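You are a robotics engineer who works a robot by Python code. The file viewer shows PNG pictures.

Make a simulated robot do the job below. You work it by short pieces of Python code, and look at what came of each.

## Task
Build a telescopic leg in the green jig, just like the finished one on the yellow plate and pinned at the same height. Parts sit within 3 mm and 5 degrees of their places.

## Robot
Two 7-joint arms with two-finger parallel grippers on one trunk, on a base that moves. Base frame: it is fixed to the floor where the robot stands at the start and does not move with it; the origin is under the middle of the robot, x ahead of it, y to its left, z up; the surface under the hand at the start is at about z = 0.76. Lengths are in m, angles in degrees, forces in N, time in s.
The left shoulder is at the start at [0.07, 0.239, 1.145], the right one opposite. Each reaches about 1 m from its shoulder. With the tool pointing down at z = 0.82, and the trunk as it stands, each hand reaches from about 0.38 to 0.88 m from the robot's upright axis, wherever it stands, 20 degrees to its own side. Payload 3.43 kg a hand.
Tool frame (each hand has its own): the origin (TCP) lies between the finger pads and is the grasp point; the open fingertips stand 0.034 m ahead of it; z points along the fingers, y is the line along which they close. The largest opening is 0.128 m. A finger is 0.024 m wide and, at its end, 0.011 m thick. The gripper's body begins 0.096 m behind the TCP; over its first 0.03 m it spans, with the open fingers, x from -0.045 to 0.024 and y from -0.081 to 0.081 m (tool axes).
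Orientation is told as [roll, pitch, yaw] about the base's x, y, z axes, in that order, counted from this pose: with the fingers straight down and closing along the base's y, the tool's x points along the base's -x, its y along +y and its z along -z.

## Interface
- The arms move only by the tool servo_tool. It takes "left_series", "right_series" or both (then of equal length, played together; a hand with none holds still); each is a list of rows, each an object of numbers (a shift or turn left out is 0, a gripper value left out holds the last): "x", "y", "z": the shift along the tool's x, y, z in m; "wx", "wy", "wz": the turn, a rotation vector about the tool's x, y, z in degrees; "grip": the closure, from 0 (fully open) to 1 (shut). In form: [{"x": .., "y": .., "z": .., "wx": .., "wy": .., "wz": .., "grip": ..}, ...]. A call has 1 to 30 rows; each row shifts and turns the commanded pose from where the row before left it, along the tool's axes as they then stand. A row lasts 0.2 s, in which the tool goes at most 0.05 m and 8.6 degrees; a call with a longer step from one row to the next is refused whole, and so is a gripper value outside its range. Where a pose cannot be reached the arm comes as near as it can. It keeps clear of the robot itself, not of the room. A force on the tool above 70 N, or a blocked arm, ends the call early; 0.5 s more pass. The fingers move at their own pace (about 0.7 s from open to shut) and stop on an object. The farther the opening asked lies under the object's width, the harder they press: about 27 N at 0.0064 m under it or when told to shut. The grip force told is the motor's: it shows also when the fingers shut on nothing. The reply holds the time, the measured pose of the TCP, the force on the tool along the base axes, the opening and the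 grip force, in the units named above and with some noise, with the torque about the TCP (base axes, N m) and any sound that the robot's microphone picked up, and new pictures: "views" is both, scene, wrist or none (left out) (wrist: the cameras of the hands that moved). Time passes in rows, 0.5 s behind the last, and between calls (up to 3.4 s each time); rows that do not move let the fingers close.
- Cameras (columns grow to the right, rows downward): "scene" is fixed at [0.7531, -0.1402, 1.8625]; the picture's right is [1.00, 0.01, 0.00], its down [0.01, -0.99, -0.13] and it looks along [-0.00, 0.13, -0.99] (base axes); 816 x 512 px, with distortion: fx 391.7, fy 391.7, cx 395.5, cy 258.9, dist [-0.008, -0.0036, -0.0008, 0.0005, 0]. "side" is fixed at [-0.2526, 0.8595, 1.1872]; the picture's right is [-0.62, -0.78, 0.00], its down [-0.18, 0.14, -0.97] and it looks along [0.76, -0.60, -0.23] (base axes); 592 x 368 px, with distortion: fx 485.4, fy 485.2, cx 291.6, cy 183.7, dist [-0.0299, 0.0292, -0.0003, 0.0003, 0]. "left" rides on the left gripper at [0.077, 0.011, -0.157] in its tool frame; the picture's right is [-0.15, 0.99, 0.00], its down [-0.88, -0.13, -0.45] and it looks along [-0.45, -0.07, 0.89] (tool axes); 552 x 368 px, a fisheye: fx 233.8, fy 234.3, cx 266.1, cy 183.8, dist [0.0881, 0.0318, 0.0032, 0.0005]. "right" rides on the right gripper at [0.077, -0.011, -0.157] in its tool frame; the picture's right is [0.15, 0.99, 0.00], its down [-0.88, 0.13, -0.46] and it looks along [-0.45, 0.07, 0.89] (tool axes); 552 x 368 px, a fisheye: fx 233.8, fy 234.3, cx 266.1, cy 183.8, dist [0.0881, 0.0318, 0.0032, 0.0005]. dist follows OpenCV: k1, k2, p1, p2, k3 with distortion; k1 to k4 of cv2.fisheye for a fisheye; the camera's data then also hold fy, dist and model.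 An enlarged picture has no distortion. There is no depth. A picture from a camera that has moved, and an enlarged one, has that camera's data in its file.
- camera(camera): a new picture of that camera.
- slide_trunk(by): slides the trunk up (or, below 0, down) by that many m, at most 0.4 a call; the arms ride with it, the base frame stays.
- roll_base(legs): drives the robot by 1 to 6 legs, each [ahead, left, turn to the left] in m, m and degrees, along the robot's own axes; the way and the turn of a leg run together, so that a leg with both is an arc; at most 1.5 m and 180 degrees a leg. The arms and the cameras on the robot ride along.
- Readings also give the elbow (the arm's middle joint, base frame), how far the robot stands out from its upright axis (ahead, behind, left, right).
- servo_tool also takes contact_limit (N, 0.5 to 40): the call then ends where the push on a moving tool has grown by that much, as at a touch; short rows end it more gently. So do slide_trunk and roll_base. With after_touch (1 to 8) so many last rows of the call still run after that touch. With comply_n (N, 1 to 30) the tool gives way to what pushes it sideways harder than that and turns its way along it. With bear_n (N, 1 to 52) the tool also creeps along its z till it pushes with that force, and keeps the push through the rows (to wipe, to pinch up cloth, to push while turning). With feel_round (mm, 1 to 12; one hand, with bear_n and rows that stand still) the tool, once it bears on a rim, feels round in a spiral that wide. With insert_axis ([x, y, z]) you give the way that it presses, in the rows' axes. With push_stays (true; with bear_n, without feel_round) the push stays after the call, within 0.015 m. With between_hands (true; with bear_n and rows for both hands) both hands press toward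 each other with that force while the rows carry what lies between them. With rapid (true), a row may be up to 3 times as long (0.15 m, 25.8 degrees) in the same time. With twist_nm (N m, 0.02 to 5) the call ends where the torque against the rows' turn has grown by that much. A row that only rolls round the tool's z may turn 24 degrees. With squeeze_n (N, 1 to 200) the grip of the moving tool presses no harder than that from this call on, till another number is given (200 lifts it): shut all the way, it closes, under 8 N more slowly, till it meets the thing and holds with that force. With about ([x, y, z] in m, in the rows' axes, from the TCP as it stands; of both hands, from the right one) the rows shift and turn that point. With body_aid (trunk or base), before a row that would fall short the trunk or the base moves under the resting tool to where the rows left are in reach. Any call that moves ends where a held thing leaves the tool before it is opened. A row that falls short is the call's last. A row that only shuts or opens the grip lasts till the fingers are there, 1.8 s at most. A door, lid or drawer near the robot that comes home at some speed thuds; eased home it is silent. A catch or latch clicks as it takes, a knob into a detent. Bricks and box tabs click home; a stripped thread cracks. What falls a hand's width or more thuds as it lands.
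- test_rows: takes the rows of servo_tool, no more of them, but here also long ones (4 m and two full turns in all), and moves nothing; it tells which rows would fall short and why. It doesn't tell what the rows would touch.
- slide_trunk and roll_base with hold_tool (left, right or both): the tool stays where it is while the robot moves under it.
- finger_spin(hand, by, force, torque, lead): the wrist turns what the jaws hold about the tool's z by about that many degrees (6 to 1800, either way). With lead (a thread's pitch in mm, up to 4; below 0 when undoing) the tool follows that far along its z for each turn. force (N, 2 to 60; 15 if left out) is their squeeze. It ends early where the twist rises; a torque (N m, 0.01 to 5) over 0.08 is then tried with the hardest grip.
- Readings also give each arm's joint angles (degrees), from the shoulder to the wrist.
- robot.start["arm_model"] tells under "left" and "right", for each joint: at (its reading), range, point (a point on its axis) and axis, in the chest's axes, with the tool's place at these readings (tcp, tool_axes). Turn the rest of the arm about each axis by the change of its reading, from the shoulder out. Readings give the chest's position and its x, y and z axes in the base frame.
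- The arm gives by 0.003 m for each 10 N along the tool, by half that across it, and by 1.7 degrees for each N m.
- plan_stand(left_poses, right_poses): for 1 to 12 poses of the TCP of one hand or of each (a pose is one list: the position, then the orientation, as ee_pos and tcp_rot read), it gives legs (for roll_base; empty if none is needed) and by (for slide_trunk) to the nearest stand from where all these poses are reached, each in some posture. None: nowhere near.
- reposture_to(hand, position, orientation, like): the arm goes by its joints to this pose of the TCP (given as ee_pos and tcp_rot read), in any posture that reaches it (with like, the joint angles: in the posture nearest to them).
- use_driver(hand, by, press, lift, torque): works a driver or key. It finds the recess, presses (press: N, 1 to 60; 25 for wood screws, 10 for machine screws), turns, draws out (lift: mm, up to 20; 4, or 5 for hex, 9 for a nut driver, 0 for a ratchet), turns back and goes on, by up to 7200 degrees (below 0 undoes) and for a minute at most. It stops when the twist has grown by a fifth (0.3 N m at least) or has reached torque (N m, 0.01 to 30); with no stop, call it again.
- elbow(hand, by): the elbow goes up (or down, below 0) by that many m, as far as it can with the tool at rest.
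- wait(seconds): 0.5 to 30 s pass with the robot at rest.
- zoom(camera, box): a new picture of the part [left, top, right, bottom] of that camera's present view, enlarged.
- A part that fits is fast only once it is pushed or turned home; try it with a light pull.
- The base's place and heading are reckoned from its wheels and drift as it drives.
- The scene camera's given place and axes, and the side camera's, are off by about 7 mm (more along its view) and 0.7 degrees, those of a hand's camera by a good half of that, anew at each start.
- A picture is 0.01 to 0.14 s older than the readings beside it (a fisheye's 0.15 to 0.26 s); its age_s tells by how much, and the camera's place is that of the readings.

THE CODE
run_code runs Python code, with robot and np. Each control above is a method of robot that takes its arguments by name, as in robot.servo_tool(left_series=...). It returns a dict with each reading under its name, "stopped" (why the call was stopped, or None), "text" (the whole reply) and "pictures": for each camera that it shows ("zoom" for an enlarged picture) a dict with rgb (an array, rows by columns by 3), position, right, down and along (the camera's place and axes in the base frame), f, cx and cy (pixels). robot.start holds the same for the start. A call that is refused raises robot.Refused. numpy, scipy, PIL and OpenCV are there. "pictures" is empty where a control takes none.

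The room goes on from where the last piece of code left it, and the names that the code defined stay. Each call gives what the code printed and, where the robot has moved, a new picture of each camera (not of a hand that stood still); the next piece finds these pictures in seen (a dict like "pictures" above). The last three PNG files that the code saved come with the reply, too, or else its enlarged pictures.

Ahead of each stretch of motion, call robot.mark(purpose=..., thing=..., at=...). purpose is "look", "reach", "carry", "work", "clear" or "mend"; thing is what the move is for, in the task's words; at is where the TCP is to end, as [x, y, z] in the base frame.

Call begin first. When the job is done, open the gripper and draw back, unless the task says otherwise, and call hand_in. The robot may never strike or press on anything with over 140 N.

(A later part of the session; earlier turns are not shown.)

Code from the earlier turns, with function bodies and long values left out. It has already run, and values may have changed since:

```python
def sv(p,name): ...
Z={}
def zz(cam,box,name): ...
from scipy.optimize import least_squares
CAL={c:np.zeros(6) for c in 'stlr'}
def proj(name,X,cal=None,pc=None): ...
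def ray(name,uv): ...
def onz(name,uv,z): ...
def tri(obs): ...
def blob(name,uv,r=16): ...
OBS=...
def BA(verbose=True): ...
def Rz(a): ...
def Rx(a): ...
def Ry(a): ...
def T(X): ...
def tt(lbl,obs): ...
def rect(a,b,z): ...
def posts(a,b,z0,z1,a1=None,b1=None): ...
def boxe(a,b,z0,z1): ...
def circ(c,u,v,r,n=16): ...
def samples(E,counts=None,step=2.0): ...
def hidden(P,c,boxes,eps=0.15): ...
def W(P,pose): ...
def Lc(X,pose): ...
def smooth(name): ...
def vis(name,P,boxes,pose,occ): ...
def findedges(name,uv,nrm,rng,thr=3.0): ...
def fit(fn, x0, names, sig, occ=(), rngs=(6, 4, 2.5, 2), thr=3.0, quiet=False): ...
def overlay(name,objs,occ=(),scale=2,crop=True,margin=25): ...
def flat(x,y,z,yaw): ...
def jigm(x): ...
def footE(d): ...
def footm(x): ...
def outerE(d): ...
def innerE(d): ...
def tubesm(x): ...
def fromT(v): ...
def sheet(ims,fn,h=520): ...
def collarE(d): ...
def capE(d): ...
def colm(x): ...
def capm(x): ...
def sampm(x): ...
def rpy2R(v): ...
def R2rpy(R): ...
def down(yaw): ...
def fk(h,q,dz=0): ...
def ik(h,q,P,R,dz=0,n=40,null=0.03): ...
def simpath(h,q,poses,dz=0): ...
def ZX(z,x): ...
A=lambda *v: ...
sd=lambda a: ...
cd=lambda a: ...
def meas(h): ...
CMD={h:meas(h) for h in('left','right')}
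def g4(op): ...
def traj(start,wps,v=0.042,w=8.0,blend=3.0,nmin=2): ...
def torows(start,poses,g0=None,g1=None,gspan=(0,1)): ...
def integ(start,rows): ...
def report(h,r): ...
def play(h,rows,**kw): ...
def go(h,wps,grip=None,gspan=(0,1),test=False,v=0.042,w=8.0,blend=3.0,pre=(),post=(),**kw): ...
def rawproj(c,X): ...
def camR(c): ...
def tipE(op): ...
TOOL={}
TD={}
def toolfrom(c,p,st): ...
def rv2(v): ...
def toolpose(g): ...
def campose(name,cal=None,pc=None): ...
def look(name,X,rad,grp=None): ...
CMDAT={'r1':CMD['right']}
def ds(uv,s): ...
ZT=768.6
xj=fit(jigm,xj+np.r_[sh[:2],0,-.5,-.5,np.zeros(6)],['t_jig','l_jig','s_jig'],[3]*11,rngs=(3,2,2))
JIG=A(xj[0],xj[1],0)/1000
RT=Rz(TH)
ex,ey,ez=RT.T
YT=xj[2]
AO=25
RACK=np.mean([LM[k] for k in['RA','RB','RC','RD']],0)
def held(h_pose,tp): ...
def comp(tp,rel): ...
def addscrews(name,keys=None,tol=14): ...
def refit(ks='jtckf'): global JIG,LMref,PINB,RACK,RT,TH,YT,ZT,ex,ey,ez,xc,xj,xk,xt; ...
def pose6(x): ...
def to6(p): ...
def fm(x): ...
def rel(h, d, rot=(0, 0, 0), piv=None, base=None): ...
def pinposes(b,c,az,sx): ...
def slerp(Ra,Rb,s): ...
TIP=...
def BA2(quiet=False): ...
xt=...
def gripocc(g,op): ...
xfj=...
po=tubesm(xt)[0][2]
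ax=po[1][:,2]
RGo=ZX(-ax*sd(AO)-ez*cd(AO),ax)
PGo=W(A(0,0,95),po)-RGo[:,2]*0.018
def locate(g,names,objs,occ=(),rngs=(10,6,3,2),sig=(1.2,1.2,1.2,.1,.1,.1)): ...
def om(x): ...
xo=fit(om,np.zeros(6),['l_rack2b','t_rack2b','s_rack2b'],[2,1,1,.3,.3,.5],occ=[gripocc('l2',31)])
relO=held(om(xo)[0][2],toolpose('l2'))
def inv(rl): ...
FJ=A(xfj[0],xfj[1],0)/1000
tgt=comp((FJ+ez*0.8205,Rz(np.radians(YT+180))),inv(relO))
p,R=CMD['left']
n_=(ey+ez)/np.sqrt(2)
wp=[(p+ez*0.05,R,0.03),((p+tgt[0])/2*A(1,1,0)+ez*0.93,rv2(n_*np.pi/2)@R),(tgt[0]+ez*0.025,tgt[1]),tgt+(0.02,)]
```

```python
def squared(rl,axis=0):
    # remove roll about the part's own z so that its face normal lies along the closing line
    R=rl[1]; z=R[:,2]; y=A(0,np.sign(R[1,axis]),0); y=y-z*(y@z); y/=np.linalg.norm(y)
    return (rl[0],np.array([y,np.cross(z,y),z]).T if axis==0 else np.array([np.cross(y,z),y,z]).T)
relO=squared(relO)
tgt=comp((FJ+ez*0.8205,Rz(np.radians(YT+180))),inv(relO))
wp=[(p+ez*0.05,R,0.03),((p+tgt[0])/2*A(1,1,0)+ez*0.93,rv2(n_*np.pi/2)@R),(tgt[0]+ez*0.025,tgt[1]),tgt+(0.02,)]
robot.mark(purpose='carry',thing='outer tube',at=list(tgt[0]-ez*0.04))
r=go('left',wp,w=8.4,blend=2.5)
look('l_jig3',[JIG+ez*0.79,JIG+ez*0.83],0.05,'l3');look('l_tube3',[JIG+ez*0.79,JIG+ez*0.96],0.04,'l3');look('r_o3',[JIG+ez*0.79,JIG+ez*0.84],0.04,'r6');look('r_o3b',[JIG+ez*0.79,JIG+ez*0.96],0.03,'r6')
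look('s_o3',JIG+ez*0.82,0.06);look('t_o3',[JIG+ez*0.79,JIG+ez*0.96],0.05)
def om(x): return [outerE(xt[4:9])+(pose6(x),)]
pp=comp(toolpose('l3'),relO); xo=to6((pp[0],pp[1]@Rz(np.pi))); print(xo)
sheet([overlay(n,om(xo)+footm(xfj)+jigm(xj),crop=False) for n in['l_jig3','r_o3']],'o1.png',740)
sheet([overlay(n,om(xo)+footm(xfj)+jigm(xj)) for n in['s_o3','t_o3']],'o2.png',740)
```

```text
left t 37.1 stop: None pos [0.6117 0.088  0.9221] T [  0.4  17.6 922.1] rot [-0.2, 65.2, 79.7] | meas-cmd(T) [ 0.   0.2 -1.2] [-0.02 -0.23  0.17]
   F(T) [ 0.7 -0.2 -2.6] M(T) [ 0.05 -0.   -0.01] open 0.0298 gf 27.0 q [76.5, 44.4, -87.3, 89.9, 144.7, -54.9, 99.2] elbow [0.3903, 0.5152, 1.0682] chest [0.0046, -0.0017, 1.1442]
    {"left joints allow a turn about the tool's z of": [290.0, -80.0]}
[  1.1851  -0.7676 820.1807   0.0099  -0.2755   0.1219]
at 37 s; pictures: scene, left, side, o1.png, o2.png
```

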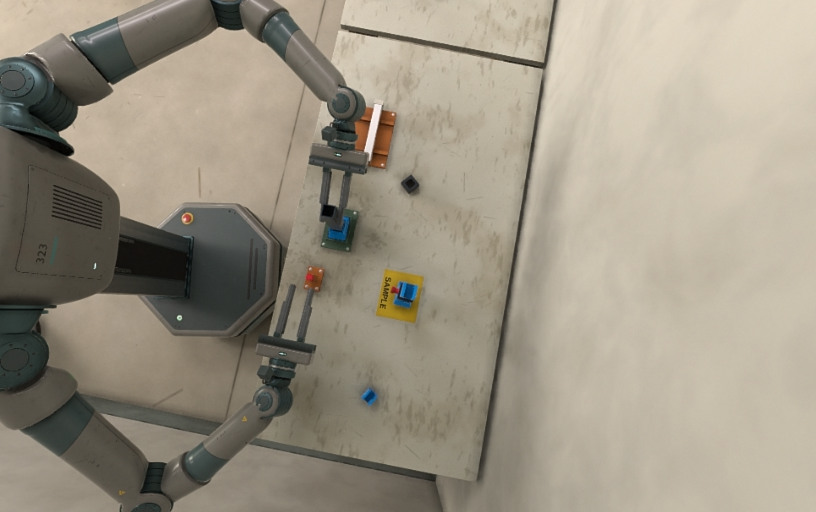

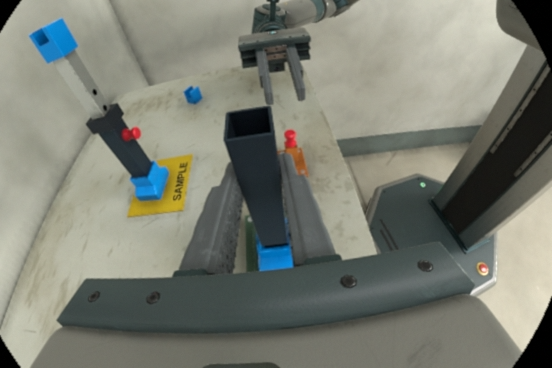

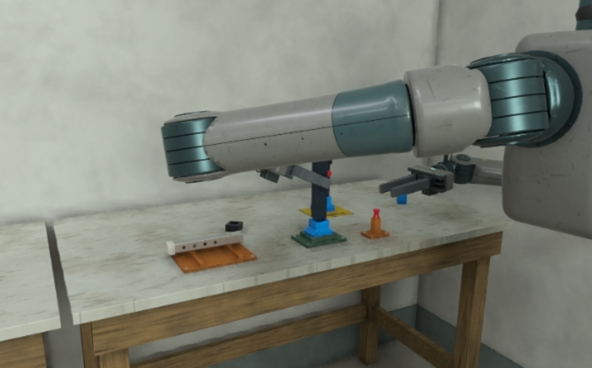

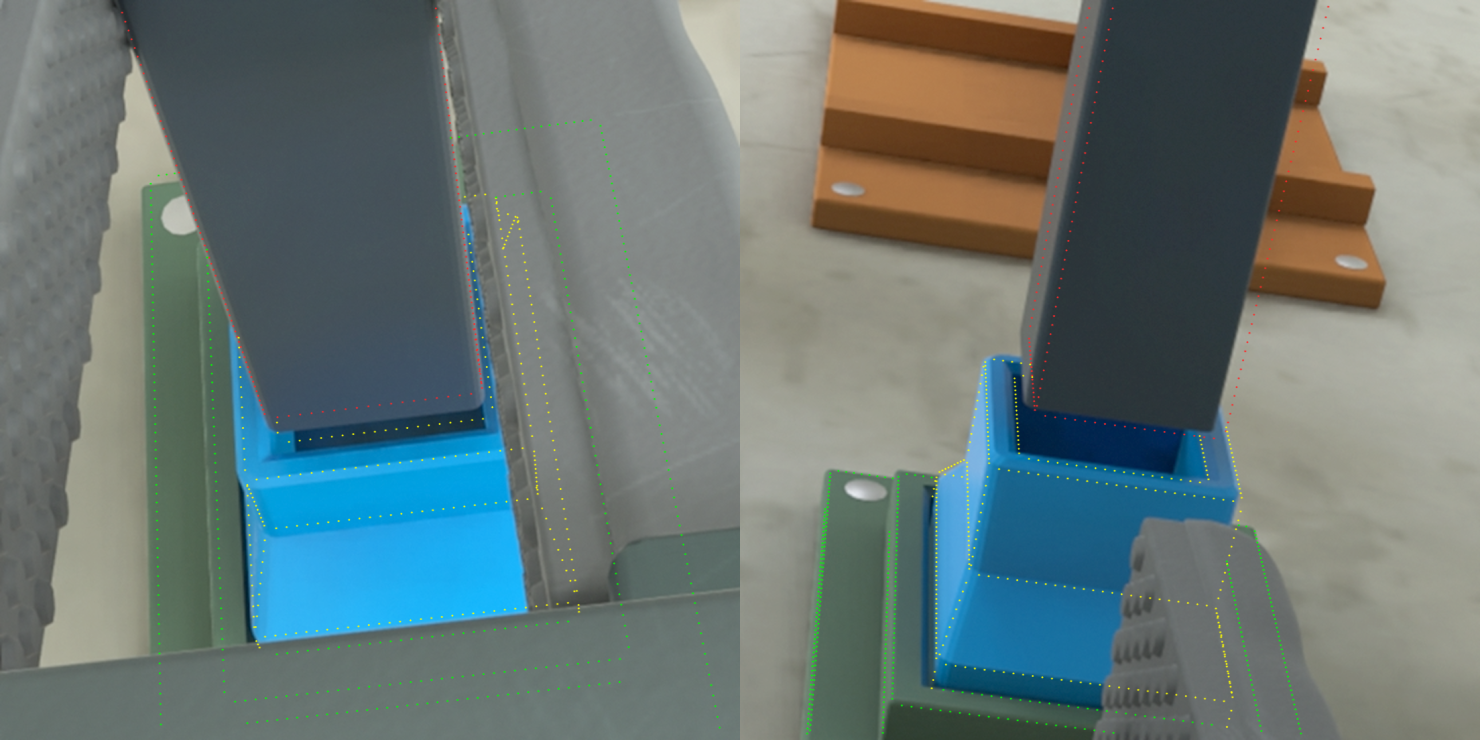

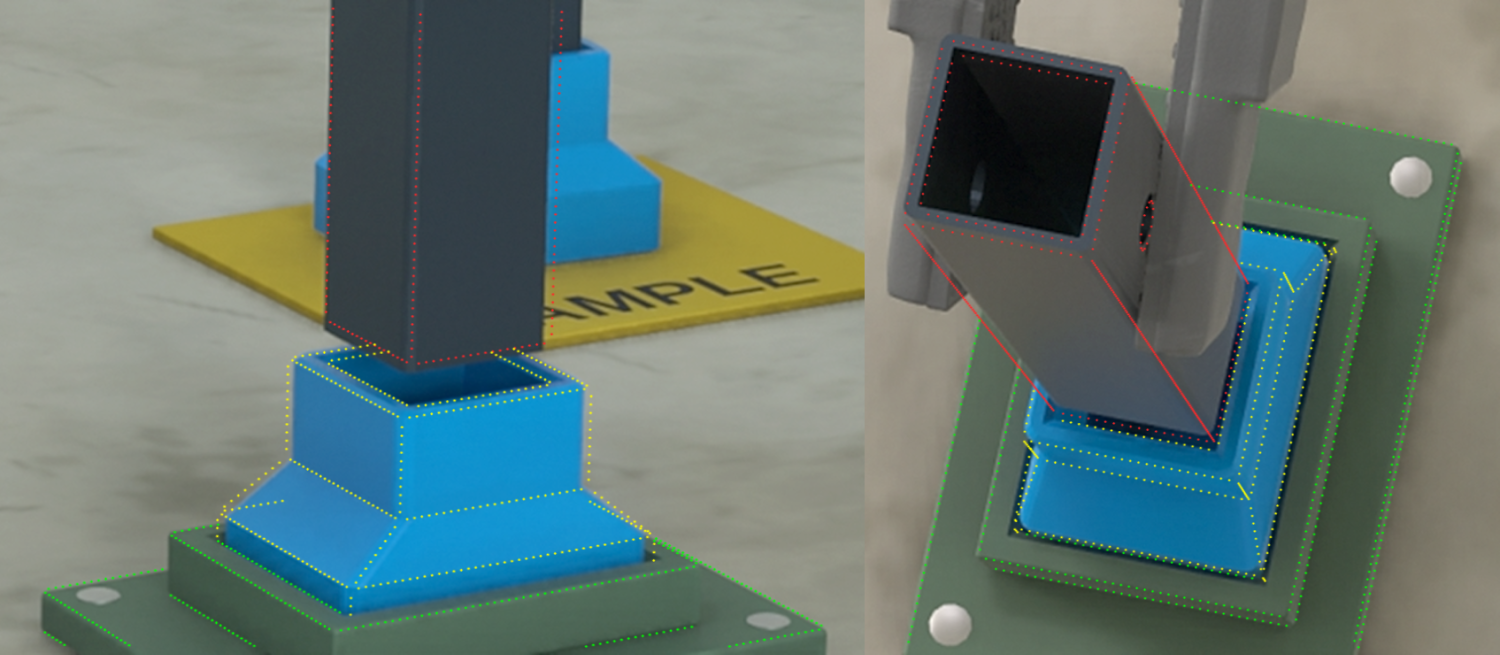

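```python
def regroup(names,g,src):
    TOOL[g]=toolpose(src);CMDAT[g]=CMDAT[src];TD[g]=np.zeros(6)
    for n in names: Z[n]['grp']=g
def rackm():
    return [(rect(xr[0],xr[1],xj[4])+rect(xr[0],xr[1],ZT),[(xr[0],xr[1],ZT,xj[4])],flat(RACK[0]*1000,RACK[1]*1000,0,YT))]
def fn(x):
    global xr; xr=x; return rackm()
xr=fit(fn,[70,85],['t_tubes','l_tubes','l_rack1','r_rack4'],[3,3],occ=[o[1:] for o in tubesm(xt)])
def joint(fn,x0,sig,names,groups,static,occ,rngs=(8,5,3,2,2),gs=(1.2,1.2,1.2,.1,.1,.1)):
    n=len(x0)
    def f(x):
        for i,g in enumerate(groups): TD[g]=np.array(x[n+6*i:n+6*i+6])
        return fn(x[:n])+static
    x=fit(f,np.r_[x0,np.concatenate([TD.get(g,np.zeros(6)) for g in groups])],names,np.r_[sig,np.tile(gs,len(groups))],occ=occ,rngs=rngs); f(x)
    for g in groups: print(g,'T',T(toolpose(g)[0]).round(1),'true-cmd',((toolpose(g)[0]-CMDAT[g][0])@RT*1000).round(1))
    return x[:n]
regroup(['r_o3','r_o3b'],'r7','r6')
oc=[gripocc('l3',31),gripocc('r7',35)]
xo=joint(om,xo+A(-1,1,0,0,0,0),[2,2,2,.5,.5,.5],['l_jig3','l_tube3','r_o3','r_o3b','s_o3','t_o3'],['l3','r7'],footm(xfj)+jigm(xj)+rackm(),oc)
print(T(FJ)); print(held(pose6(xo),toolpose('l3')))
sheet([overlay(n,om(xo)+footm(xfj)+jigm(xj)+rackm(),oc) for n in['l_jig3','r_o3']],'o1.png',700)
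sheet([overlay(n,om(xo)+footm(xfj)+jigm(xj),oc) for n in['s_o3','t_o3']],'o2.png',700)
```

```text
fit [69.67 84.76] sd [0.02 0.03] n 1458 med 0.41
fit [ -0.13   1.6  819.53   0.46   0.08   0.06  -0.44   0.32  -1.12  -0.17   0.32  -0.18   0.78   0.38  -0.74   0.03   0.07   0.05] sd [0.03 0.05 0.06 0.03 0.02 0.07 0.04 0.11 0.12 0.04 0.02 0.06 0.05 0.11 0.1  0.01 0.02 0.01] n 3532 med 0.45
l3 T [  0.2  17.5 921.9] true-cmd [-0.2  0.1 -1.4]
r7 T [ -40.  -211.1  880.9] true-cmd [ 0.3 -1.8  0.6]
[ 0.3433 -0.6105  0.    ]
(array([-0.0864,  0.    ,  0.057 ]), array([[ 0.0003, -0.4091,  0.9125],
       [-1.    ,  0.0021,  0.0013],
       [-0.0025, -0.9125, -0.4091]]))
at 37 s; pictures: o1.png, o2.png
```

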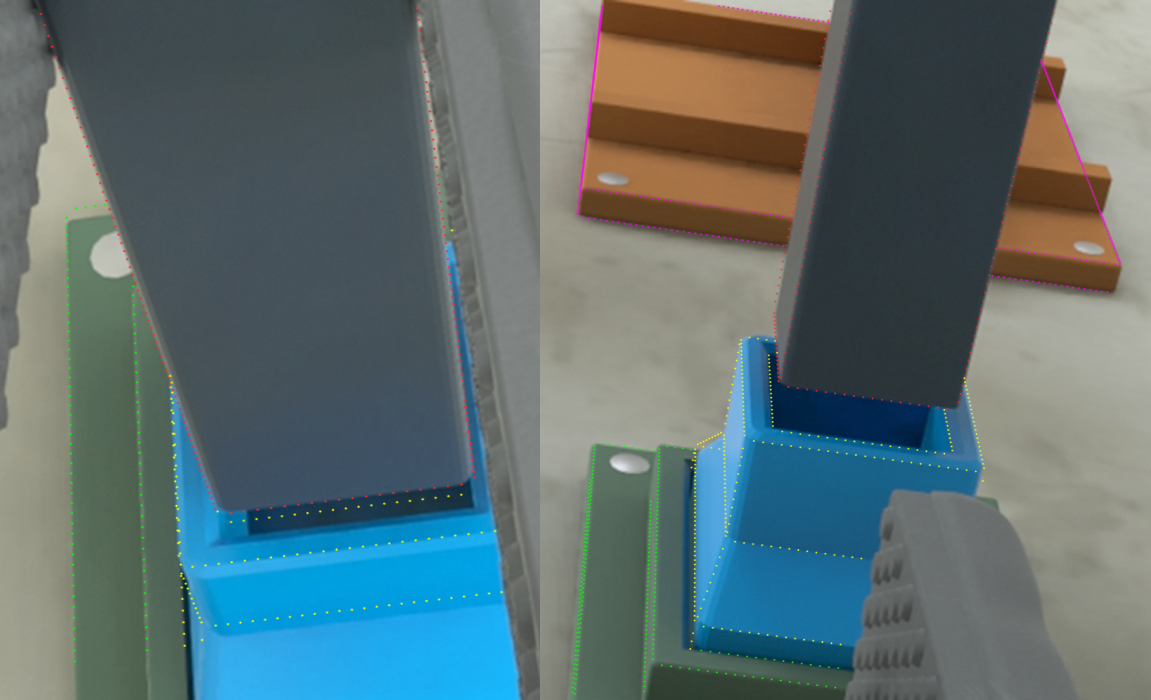

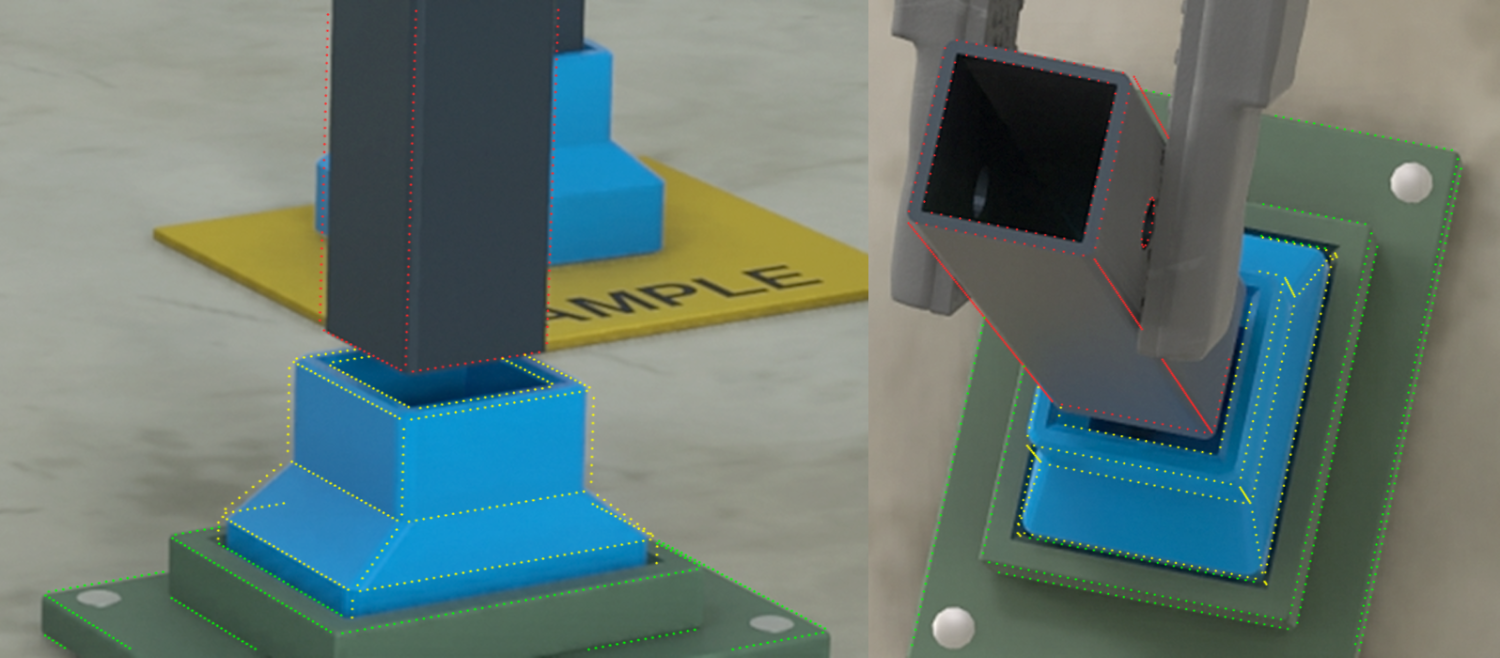

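```python
CMD['left']=toolpose('l3'); piv=pose6(xo)[0]; ro=(-0.46,-0.03,0); relO=held(pose6(xo),toolpose('l3'))
dx,dy=0.35,-1.9
robot.mark(purpose='carry',thing='outer tube',at=list(rel('left',(dx,dy,-39.5),ro,piv)[0]))
r=go('left',[rel('left',(dx,dy,-4),ro,piv)+(0.003,),rel('left',(dx,dy,-30),ro,piv),rel('left',(dx,dy,-42),ro,piv)+(0.003,)],v=0.005,blend=0.5,contact_limit=10)
def shot(tag,gl,gr,zs=(0.79,0.93)):
    P=[JIG+ez*z for z in zs]
    look('l_'+tag,P,0.04,gl);look('r_'+tag,P,0.035,gr);look('s_'+tag,P,0.04);look('t_'+tag,P,0.05)
    return [c+'_'+tag for c in 'lrst']
N=shot('o4','l4','r7')
xo=to6(comp(toolpose('l4'),relO));print(xo)
oc=[gripocc('l4',31),gripocc('r7',35)]
xo=joint(om,xo,[2,2,2,.5,.5,.5],N,['l4'],footm(xfj)+jigm(xj),oc)
sheet([overlay(n,om(xo)+footm(xfj)+jigm(xj),oc) for n in N],'o1.png',700)
```

```text
left t 39.7 stop: None pos [0.6116 0.0874 0.8836] T [  0.4  16.9 883.6] rot [-0.2, 65.6, 79.5] | meas-cmd(T) [-0.1  0.6  3.9] [ 0.25 -0.21  0.03]
   F(T) [-0.6  1.3  2.5] M(T) [0.08 0.07 0.  ] open 0.0298 gf 26.9 q [70.5, 43.2, -83.6, 87.5, 141.7, -55.8, 97.3] elbow [0.3866, 0.5106, 1.036] chest [0.0042, -0.0016, 1.144]
    {"left joints allow a turn about the tool's z of": [290.0, -90.0]}
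[  0.9146   0.1285 781.4808   0.239   -0.1796   0.0646]
fit [  0.21   0.39 780.98   0.21   0.08  -0.05  -0.24  -0.44  -0.89  -0.3    0.24  -0.05] sd [0.07 0.12 0.04 0.05 0.03 0.1  0.04 0.14 0.14 0.06 0.03 0.08] n 2276 med 0.57
l4 T [  0.6  15.9 882.9] true-cmd [ 0.1 -0.5  3.1]
at 40 s; pictures: scene, left, side, o1.png
```

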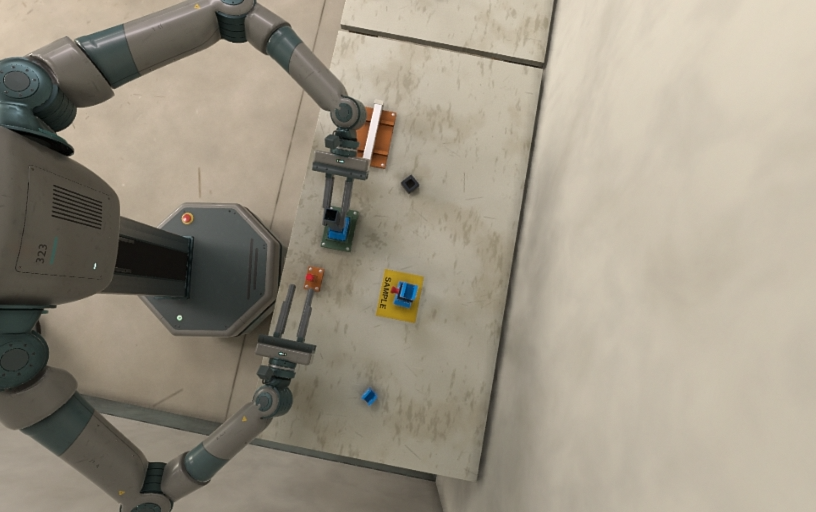

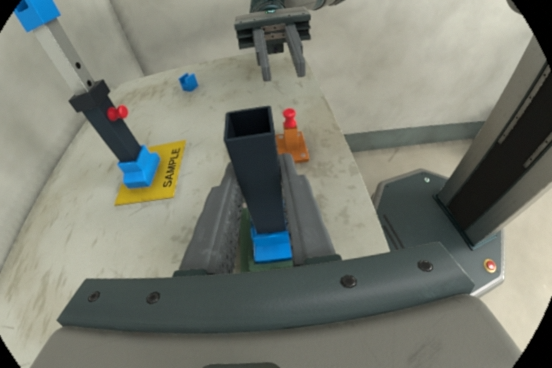

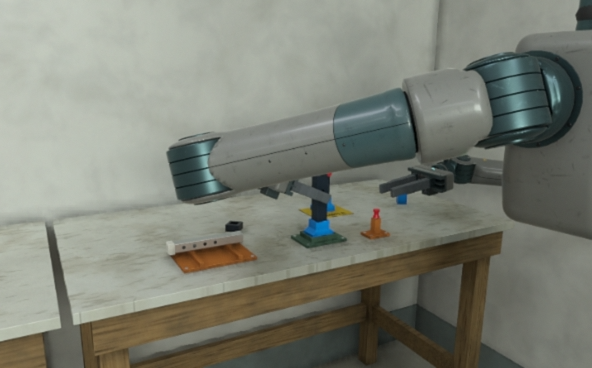

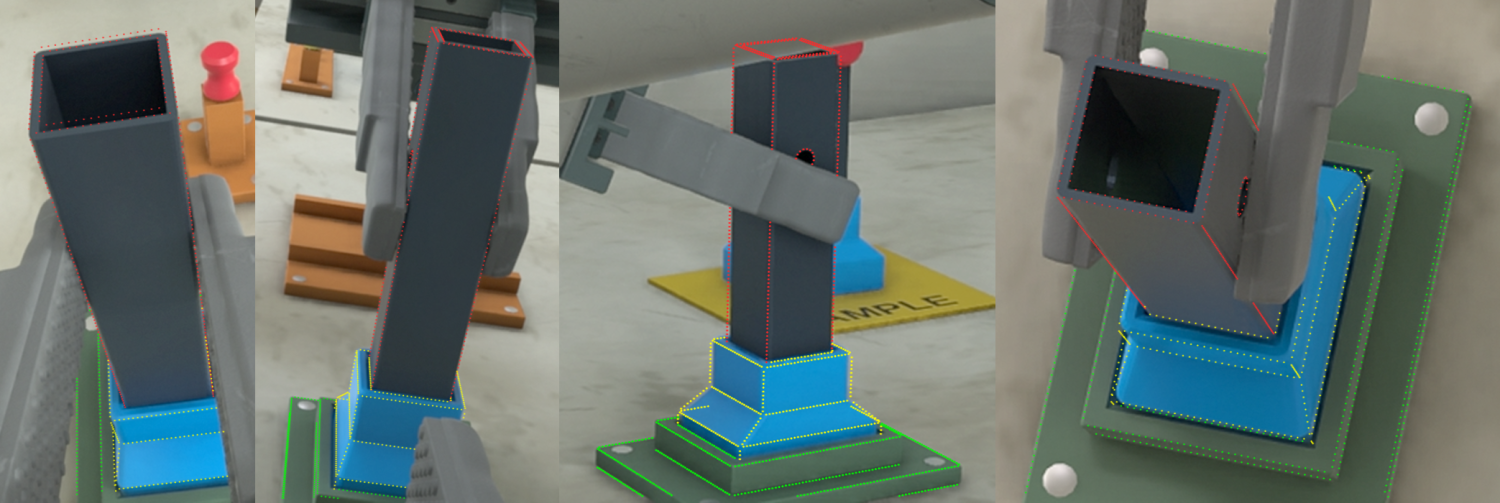

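```python
CMD['left']=(toolpose('l4')[0],CMD['left'][1])
axd=[float(v) for v in CMD['left'][1].T@(-ez)]
robot.mark(purpose='work',thing='outer tube',at=list(CMD['left'][0]-ez*0.001))
r=play('left',[{'x':0.0}]*5,bear_n=28,insert_axis=axd)
print(r['text'])
N=shot('o5','l5','r7')
oc=[gripocc('l5',31),gripocc('r7',35)]
xo=fit(om,xo,N[1:],[2,2,2,.5,.5,.5],occ=oc+[o[1:] for o in footm(xfj)])
sheet([overlay(n,om(xo)+footm(xfj)+jigm(xj),oc) for n in N],'o1.png',700)
```

```text
left t 40.9 stop: None pos [0.6112 0.0865 0.8822] T [  0.2  16.  882.2] rot [0.0, 66.5, 79.6] | meas-cmd(T) [-0.4  0.1 -0.7] [-0.65 -0.13 -0.05]
   F(T) [-2.3  1.9 23.3] M(T) [-0.26  0.28 -0.06] open 0.0295 gf 26.9 q [69.5, 42.7, -82.8, 86.2, 142.4, -56.5, 96.2] elbow [0.3873, 0.5058, 1.0308] chest [0.0014, -0.0003, 1.1451]
    {'left_mean force': [-2.15, 2.06, 18.23], 'right_mean force': [0.17, -0.14, 0.04], "left joints allow a turn about the tool's z of": [280.0, -90.0], 'heard': 'snap'}
time_s: 40.9
left_ee_pos: [0.6112, 0.0865, 0.8822]
left_tcp_rot: [0.0, 66.5, 79.6]
left_contact_force: [-1.9, 2.3, 23.3]
left_mean force: [-2.15, 2.06, 18.23]
left_torque: [-0.21, 0.32, -0.06]
left_opening: 0.0295
left_grip_force: 26.9
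left_joint angles: [69.5, 42.7, -82.8, 86.2, 142.4, -56.5, 96.2]
left_elbow: [0.3873, 0.5058, 1.0308]
right_ee_pos: [0.5302, -0.1295, 0.8816]
right_tcp_rot: [1.6, 82.7, -99.0]
right_contact_force: [0.2, 0.2, -0.9]
right_mean force: [0.17, -0.14, 0.04]
right_torque: [0.0, 0.0, -0.01]
right_opening: 0.035
right_grip_force: 0.2
right_joint angles: [26.9, 52.3, -41.9, 111.4, -51.0, 39.1, -74.3]
right_elbow: [0.2181, -0.5652, 0.9065]
left joints allow a turn about the tool's z of: [280.0, -90.0]
trunk travel left (down, up): [-0.624, 0.316]
robot x, y, heading: [0.0009, 0.0026, 0.2]
stands out: [0.705, 0.299, 0.584, 0.653]
chest position: [0.0014, -0.0003, 1.1451]
chest axes: [[1.0, 0.0001, -0.0013], [-0.0001, 1.0, 0.0003], [0.0013, -0.0003, 1.0]]
heard: snap
fit [  1.48  -0.48 779.34   0.2   -0.25   0.06] sd [0.09 0.12 0.05 0.05 0.04 0.12] n 540 med 0.58
at 41 s; pictures: scene, side, o1.png
```

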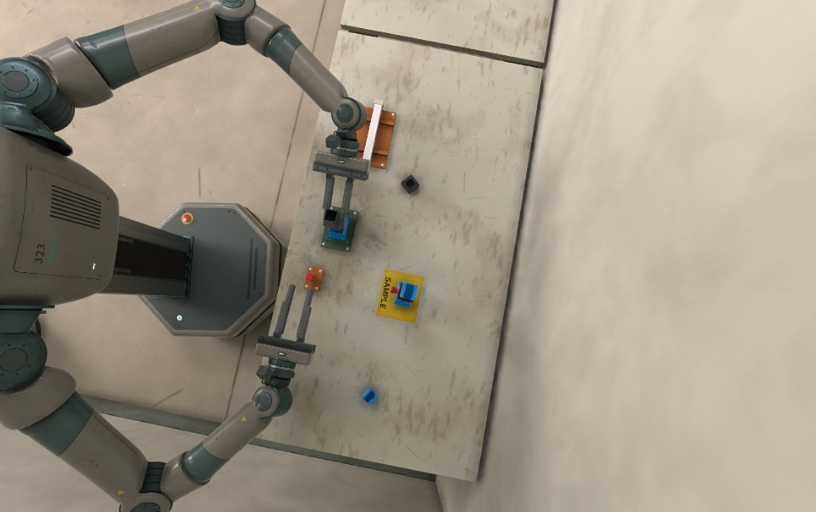

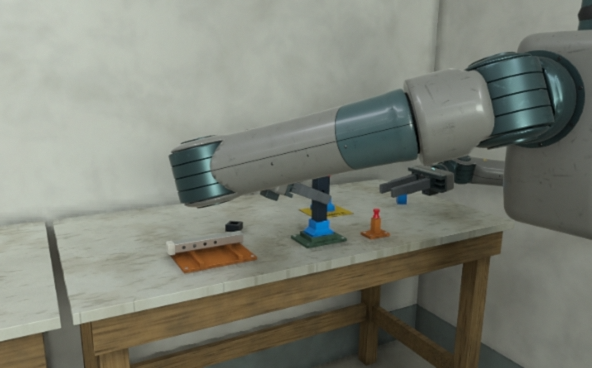

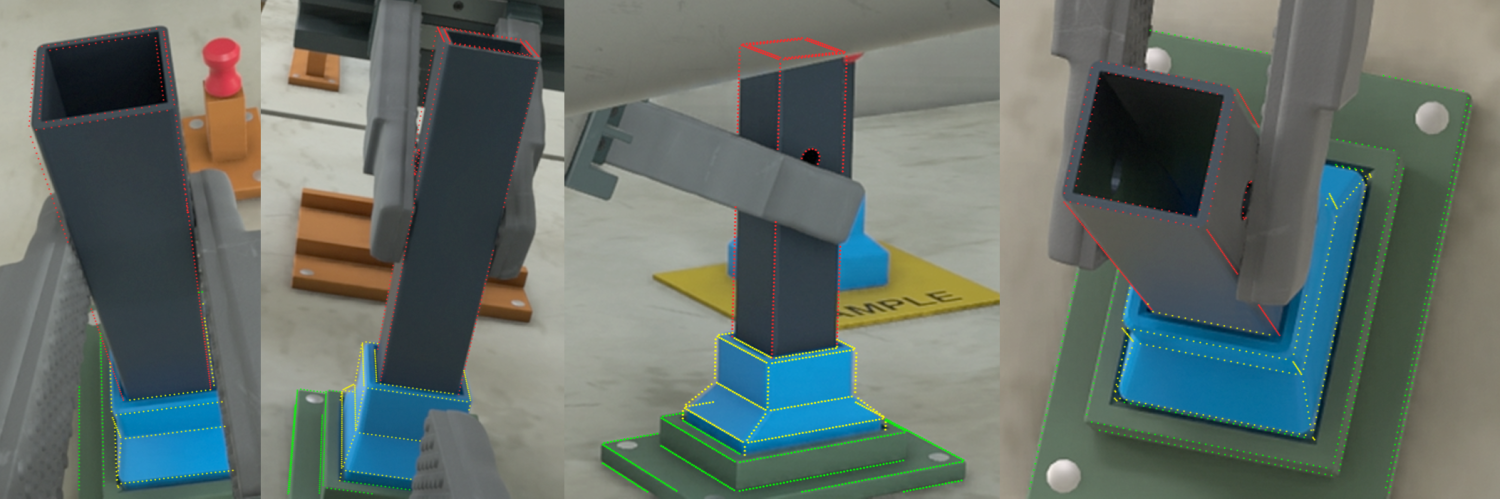

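```python
robot.mark(purpose='work',thing='outer tube',at=list(CMD['left'][0]+ez*0.004))
r=go('left',[rel('left',(0,0,7))],v=0.0035,blend=0.5)
look('s_o6',JIG+ez*0.82,0.07)
sheet([overlay('s_o6',om(xo)+footm(xfj)+jigm(xj))],'o1.png',700)
```

```text
left t 41.7 stop: None pos [0.6114 0.0864 0.8822] T [  0.4  15.9 882.2] rot [0.0, 66.6, 79.7] | meas-cmd(T) [ 0.2 -0.1 -7. ] [-0.1  0.   0.1]
   F(T) [-2.4  1.  11.7] M(T) [-0.16  0.1   0.04] open 0.03 gf 27.5 q [69.4, 42.8, -82.6, 86.5, 142.2, -56.5, 96.4] elbow [0.3857, 0.502, 1.032] chest [0.0022, 0.0, 1.144]
    {"left joints allow a turn about the tool's z of": [290.0, -90.0]}
at 42 s; pictures: scene, side, o1.png
```

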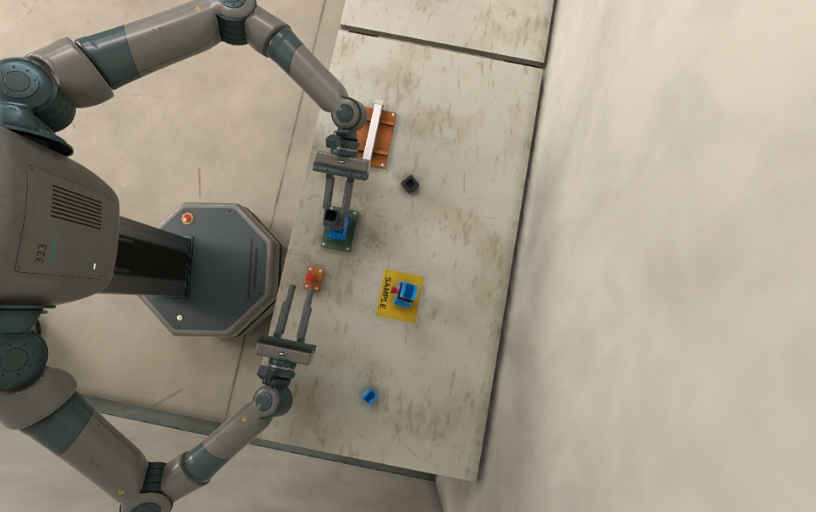

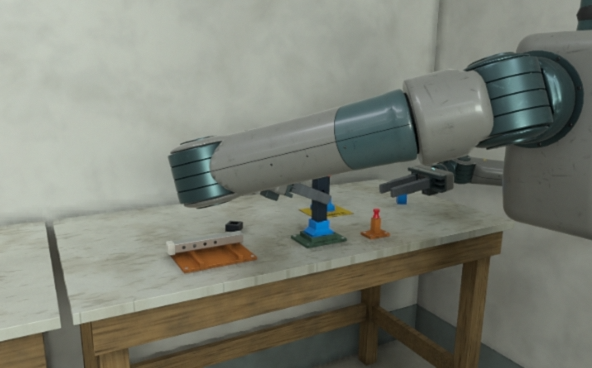

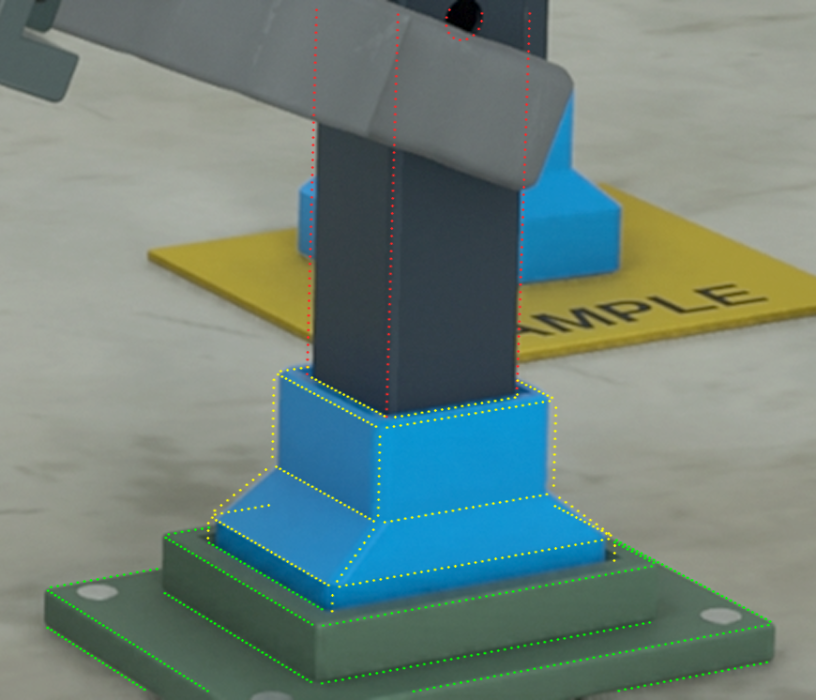

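```python
r=go('left',[rel('left',(0,0,12))],v=0.004,blend=0.5)
look('s_o7',JIG+ez*0.82,0.07)
x_=fit(footm,xfj+np.r_[0,0,2,np.zeros(8)],['s_o7'],[.5,.5,5,.5]+[.01]*7,occ=[jigm(xj)[0][1:],om(xo)[0][1:]],rngs=(10,6,3,2))
sheet([overlay('s_o7',om(xo)+footm(xfj)+jigm(xj))],'o1.png',700)
```

```text
left t 43.1 stop: None pos [0.6119 0.0865 0.8907] T [  0.9  16.1 890.7] rot [0.3, 65.7, 79.9] | meas-cmd(T) [  0.7   0.1 -10.5] [0.8  0.12 0.03]
   F(T) [ 0.  -0.1 -3.7] M(T) [-0.01 -0.06  0.  ] open 0.03 gf 26.9 q [70.6, 43.2, -82.9, 87.9, 141.4, -56.1, 98.3] elbow [0.3895, 0.5093, 1.036] chest [0.0039, -0.0003, 1.1438]
    {"left joints allow a turn about the tool's z of": [290.0, -90.0]}
fit [609.11  70.83 773.19 -10.74  23.76  32.14  15.63  25.48  44.49  19.97  15.12] sd [0.38 0.35 0.19 0.31 0.01 0.01 0.01 0.01 0.01 0.01 0.01] n 71 med 0.48
at 43 s; pictures: scene, left, side, o1.png
```

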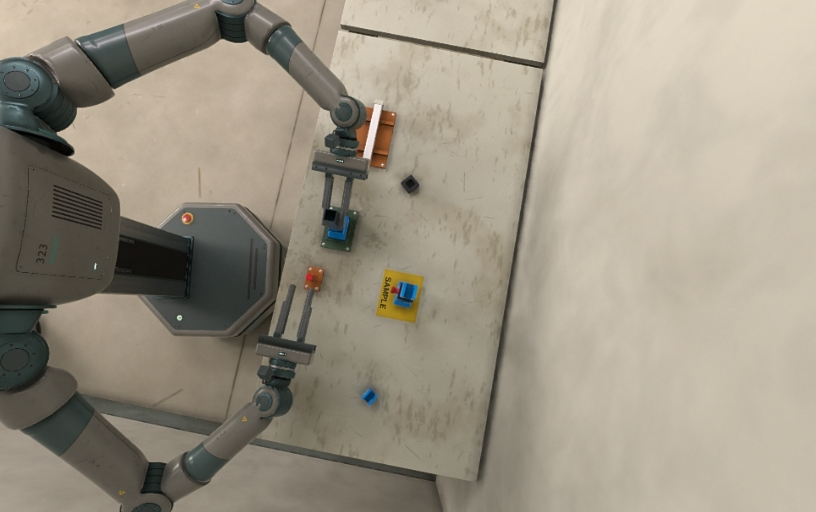

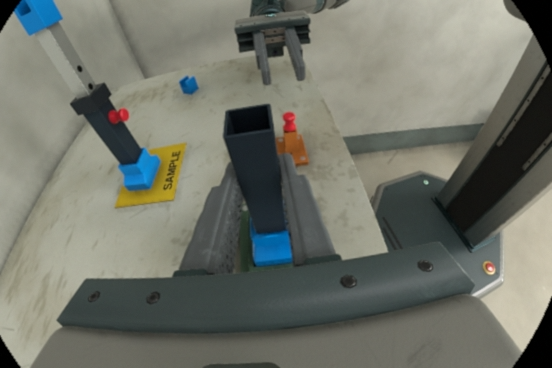

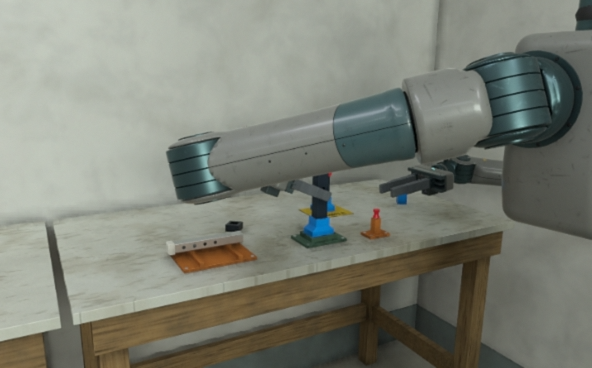

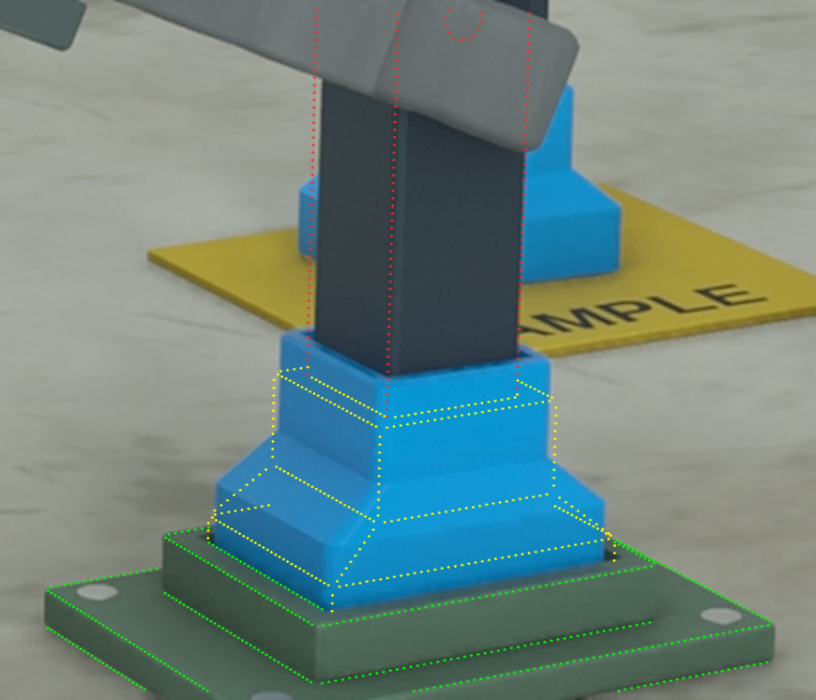

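```python
CMD['left']=meas('left')
robot.mark(purpose='work',thing='outer tube',at=list(CMD['left'][0]-ez*0.0085))
r=go('left',[rel('left',(-0.2,0.3,-6)),rel('left',(-0.2,0.3,-10.5))+(0.002,)],v=0.004,blend=0.5,contact_limit=4)
look('s_o8',JIG+ez*0.82,0.07)
sheet([overlay('s_o8',om(xo)+footm(xfj)+jigm(xj))],'o1.png',700)
pi_=tubesm(xt)[1][2]
print(Lc(onz('t_rack2b',(215,323),0.778),pi_),Lc(onz('t_rack2b',(557,389),0.778),pi_))
look('t_rack8',RACK+ez*0.015,0.105)
sheet([overlay('t_rack8',tubesm(xt)[1:])],'o2.png',700)
```

```text
left t 44.6 stop: stopped in row 5 (left hand): the force on the tool changed by as much as was asked; the commanded pose now lies on the row's line, as far along as the tool got pos [0.6101 0.0864 0.8822] T [ -0.9  15.7 882.2] rot [0.0, 66.0, 79.6] | meas-cmd(T) [-1.6 -0.7  2. ] [-0.3  -0.12 -0.03]
   F(T) [-0.5  0.6  0.1] M(T) [-0.06 -0.04  0.  ] open 0.03 gf 27.0 q [69.6, 43.1, -82.5, 87.3, 141.3, -56.1, 97.4] elbow [0.3856, 0.5085, 1.0303] chest [0.0036, -0.0002, 1.1438]
    {"left joints allow a turn about the tool's z of": [290.0, -90.0], 'stopped in row 5 (left hand)': "the force on the tool changed by as much as was asked; the commanded pose now lies on the row's line, as far along as the tool got"}
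[-88.3489 -10.6649 -42.7655] [ 50.8089 -10.6649 -43.319 ]
at 45 s; pictures: scene, left, side, o1.png, o2.png
```

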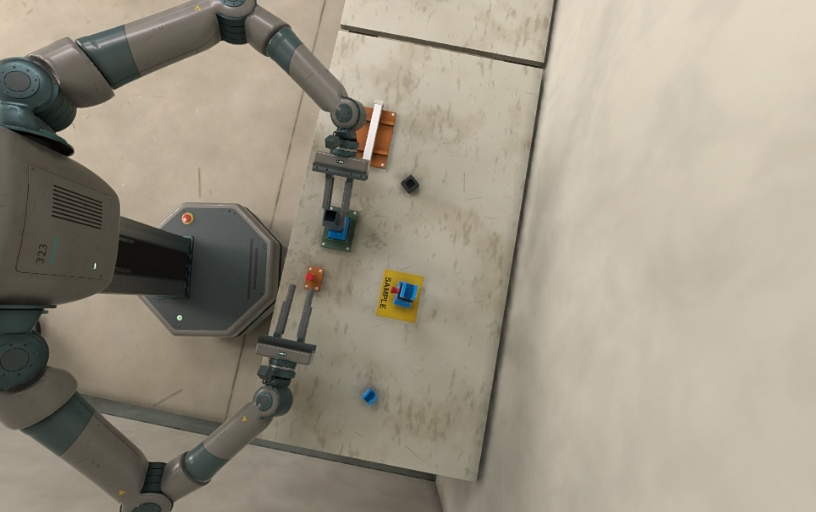

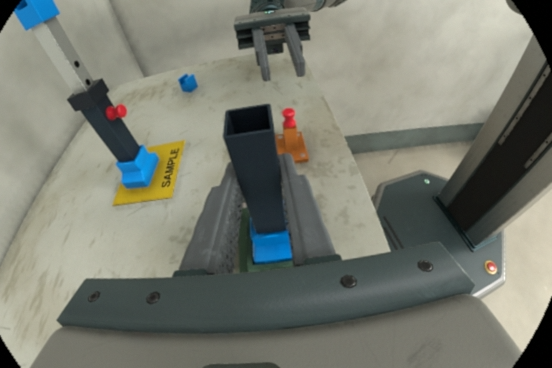

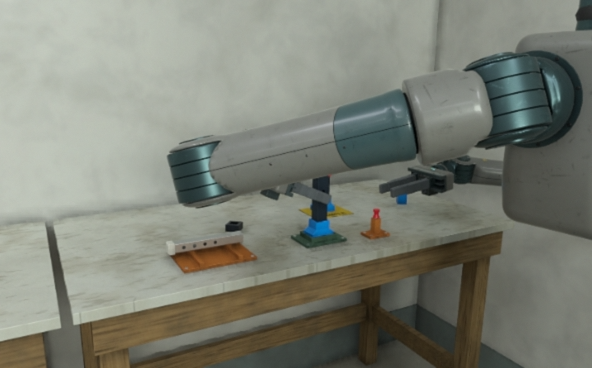

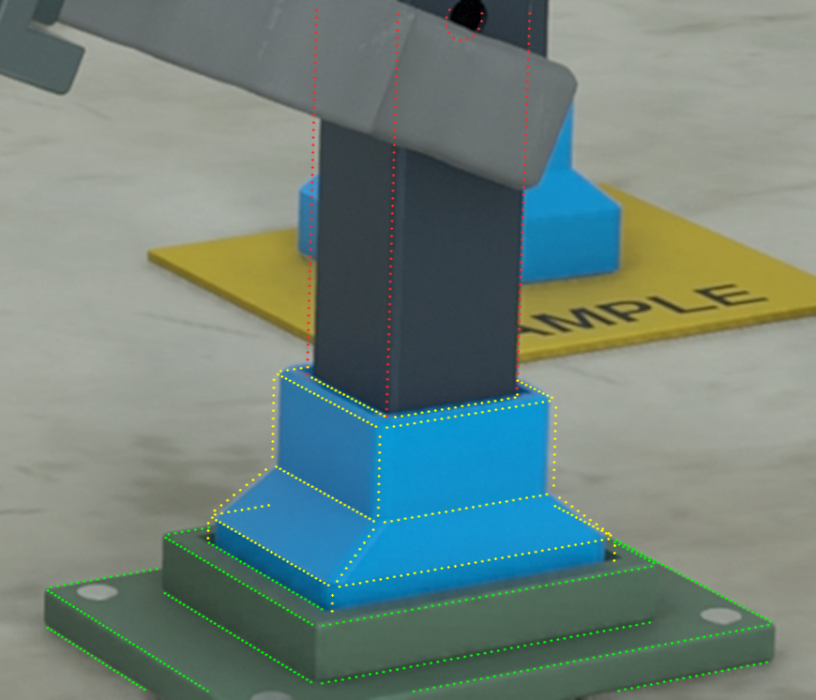

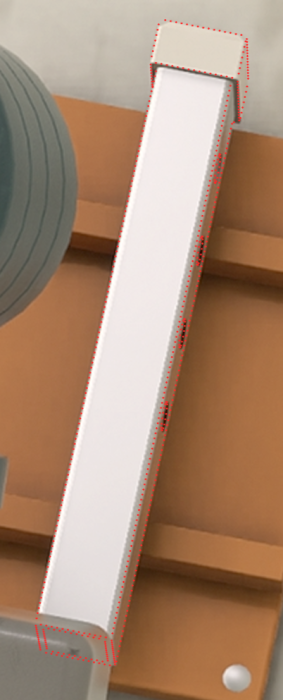

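```python
AI=25
axi=pi_[1][:,2]
RGi=ZX(-axi*sd(AI)-ez*cd(AI),axi); PGi=W(A(0,0,-60),pi_)-RGi[:,2]*0.020
p,R=CMD['left']
wp=[(p-R[:,2]*0.075,R,0.03),(PGi+ez*0.085,RGi),(PGi+ez*0.045,RGi,0.025)]
go('left',wp,pre=[{'grip':g4(0.048)}]*2,test=True)
robot.mark(purpose='clear',thing='outer tube',at=list(p))
r=play('left',[{'grip':g4(0.048)}])
robot.mark(purpose='reach',thing='inner tube',at=list(PGi))
r=go('left',wp,grip=g4(0.04),gspan=(0.5,0.9))
look('l_rack9',RACK+ez*0.015,0.105,'l9');look('t_rack9',RACK+ez*0.015,0.105)
sheet([overlay('l_rack9',tubesm(xt)[1:]+rackm(),crop=False)],'o1.png',900)
```

```text
21 rows: every row is in reach
left t 45.2 stop: None pos [0.61   0.086  0.8825] T [ -0.9  15.3 882.5] rot [0.4, 65.5, 79.9] | meas-cmd(T) [-0.  -0.4  0.3] [ 0.5   0.16 -0.06]
   F(T) [-0.3 -0.5  0. ] M(T) [-0.    0.01 -0.01] open 0.048 gf 0.0 q [69.9, 43.1, -82.8, 87.5, 140.9, -56.0, 98.0] elbow [0.3892, 0.507, 1.0307] chest [0.0035, -0.0003, 1.1438]
    {'left_mean force': [-0.24, 0.38, -0.03], 'right_mean force': [0.28, -0.07, 0.0], "left joints allow a turn about the tool's z of": [290.0, -90.0]}
left t 49.4 stop: None pos [0.6896 0.3094 0.8542] T [ 37.5 249.3 854.2] rot [0.0, -25.4, 79.7] | meas-cmd(T) [-0.2  1.7  2.4] [ 0.4 -0.   0.2]
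   F(T) [-0.2 -1.   1. ] M(T) [-0.03  0.03  0.01] open 0.0388 gf 0.1 q [99.4, 31.3, -117.7, 87.0, 80.9, -85.5, 136.1] elbow [0.4506, 0.4371, 1.1934] chest [0.0038, -0.0006, 1.1436]
    {"left joints allow a turn about the tool's z of": [300.0, -40.0]}
at 49 s; pictures: scene, left, side, o1.png
```

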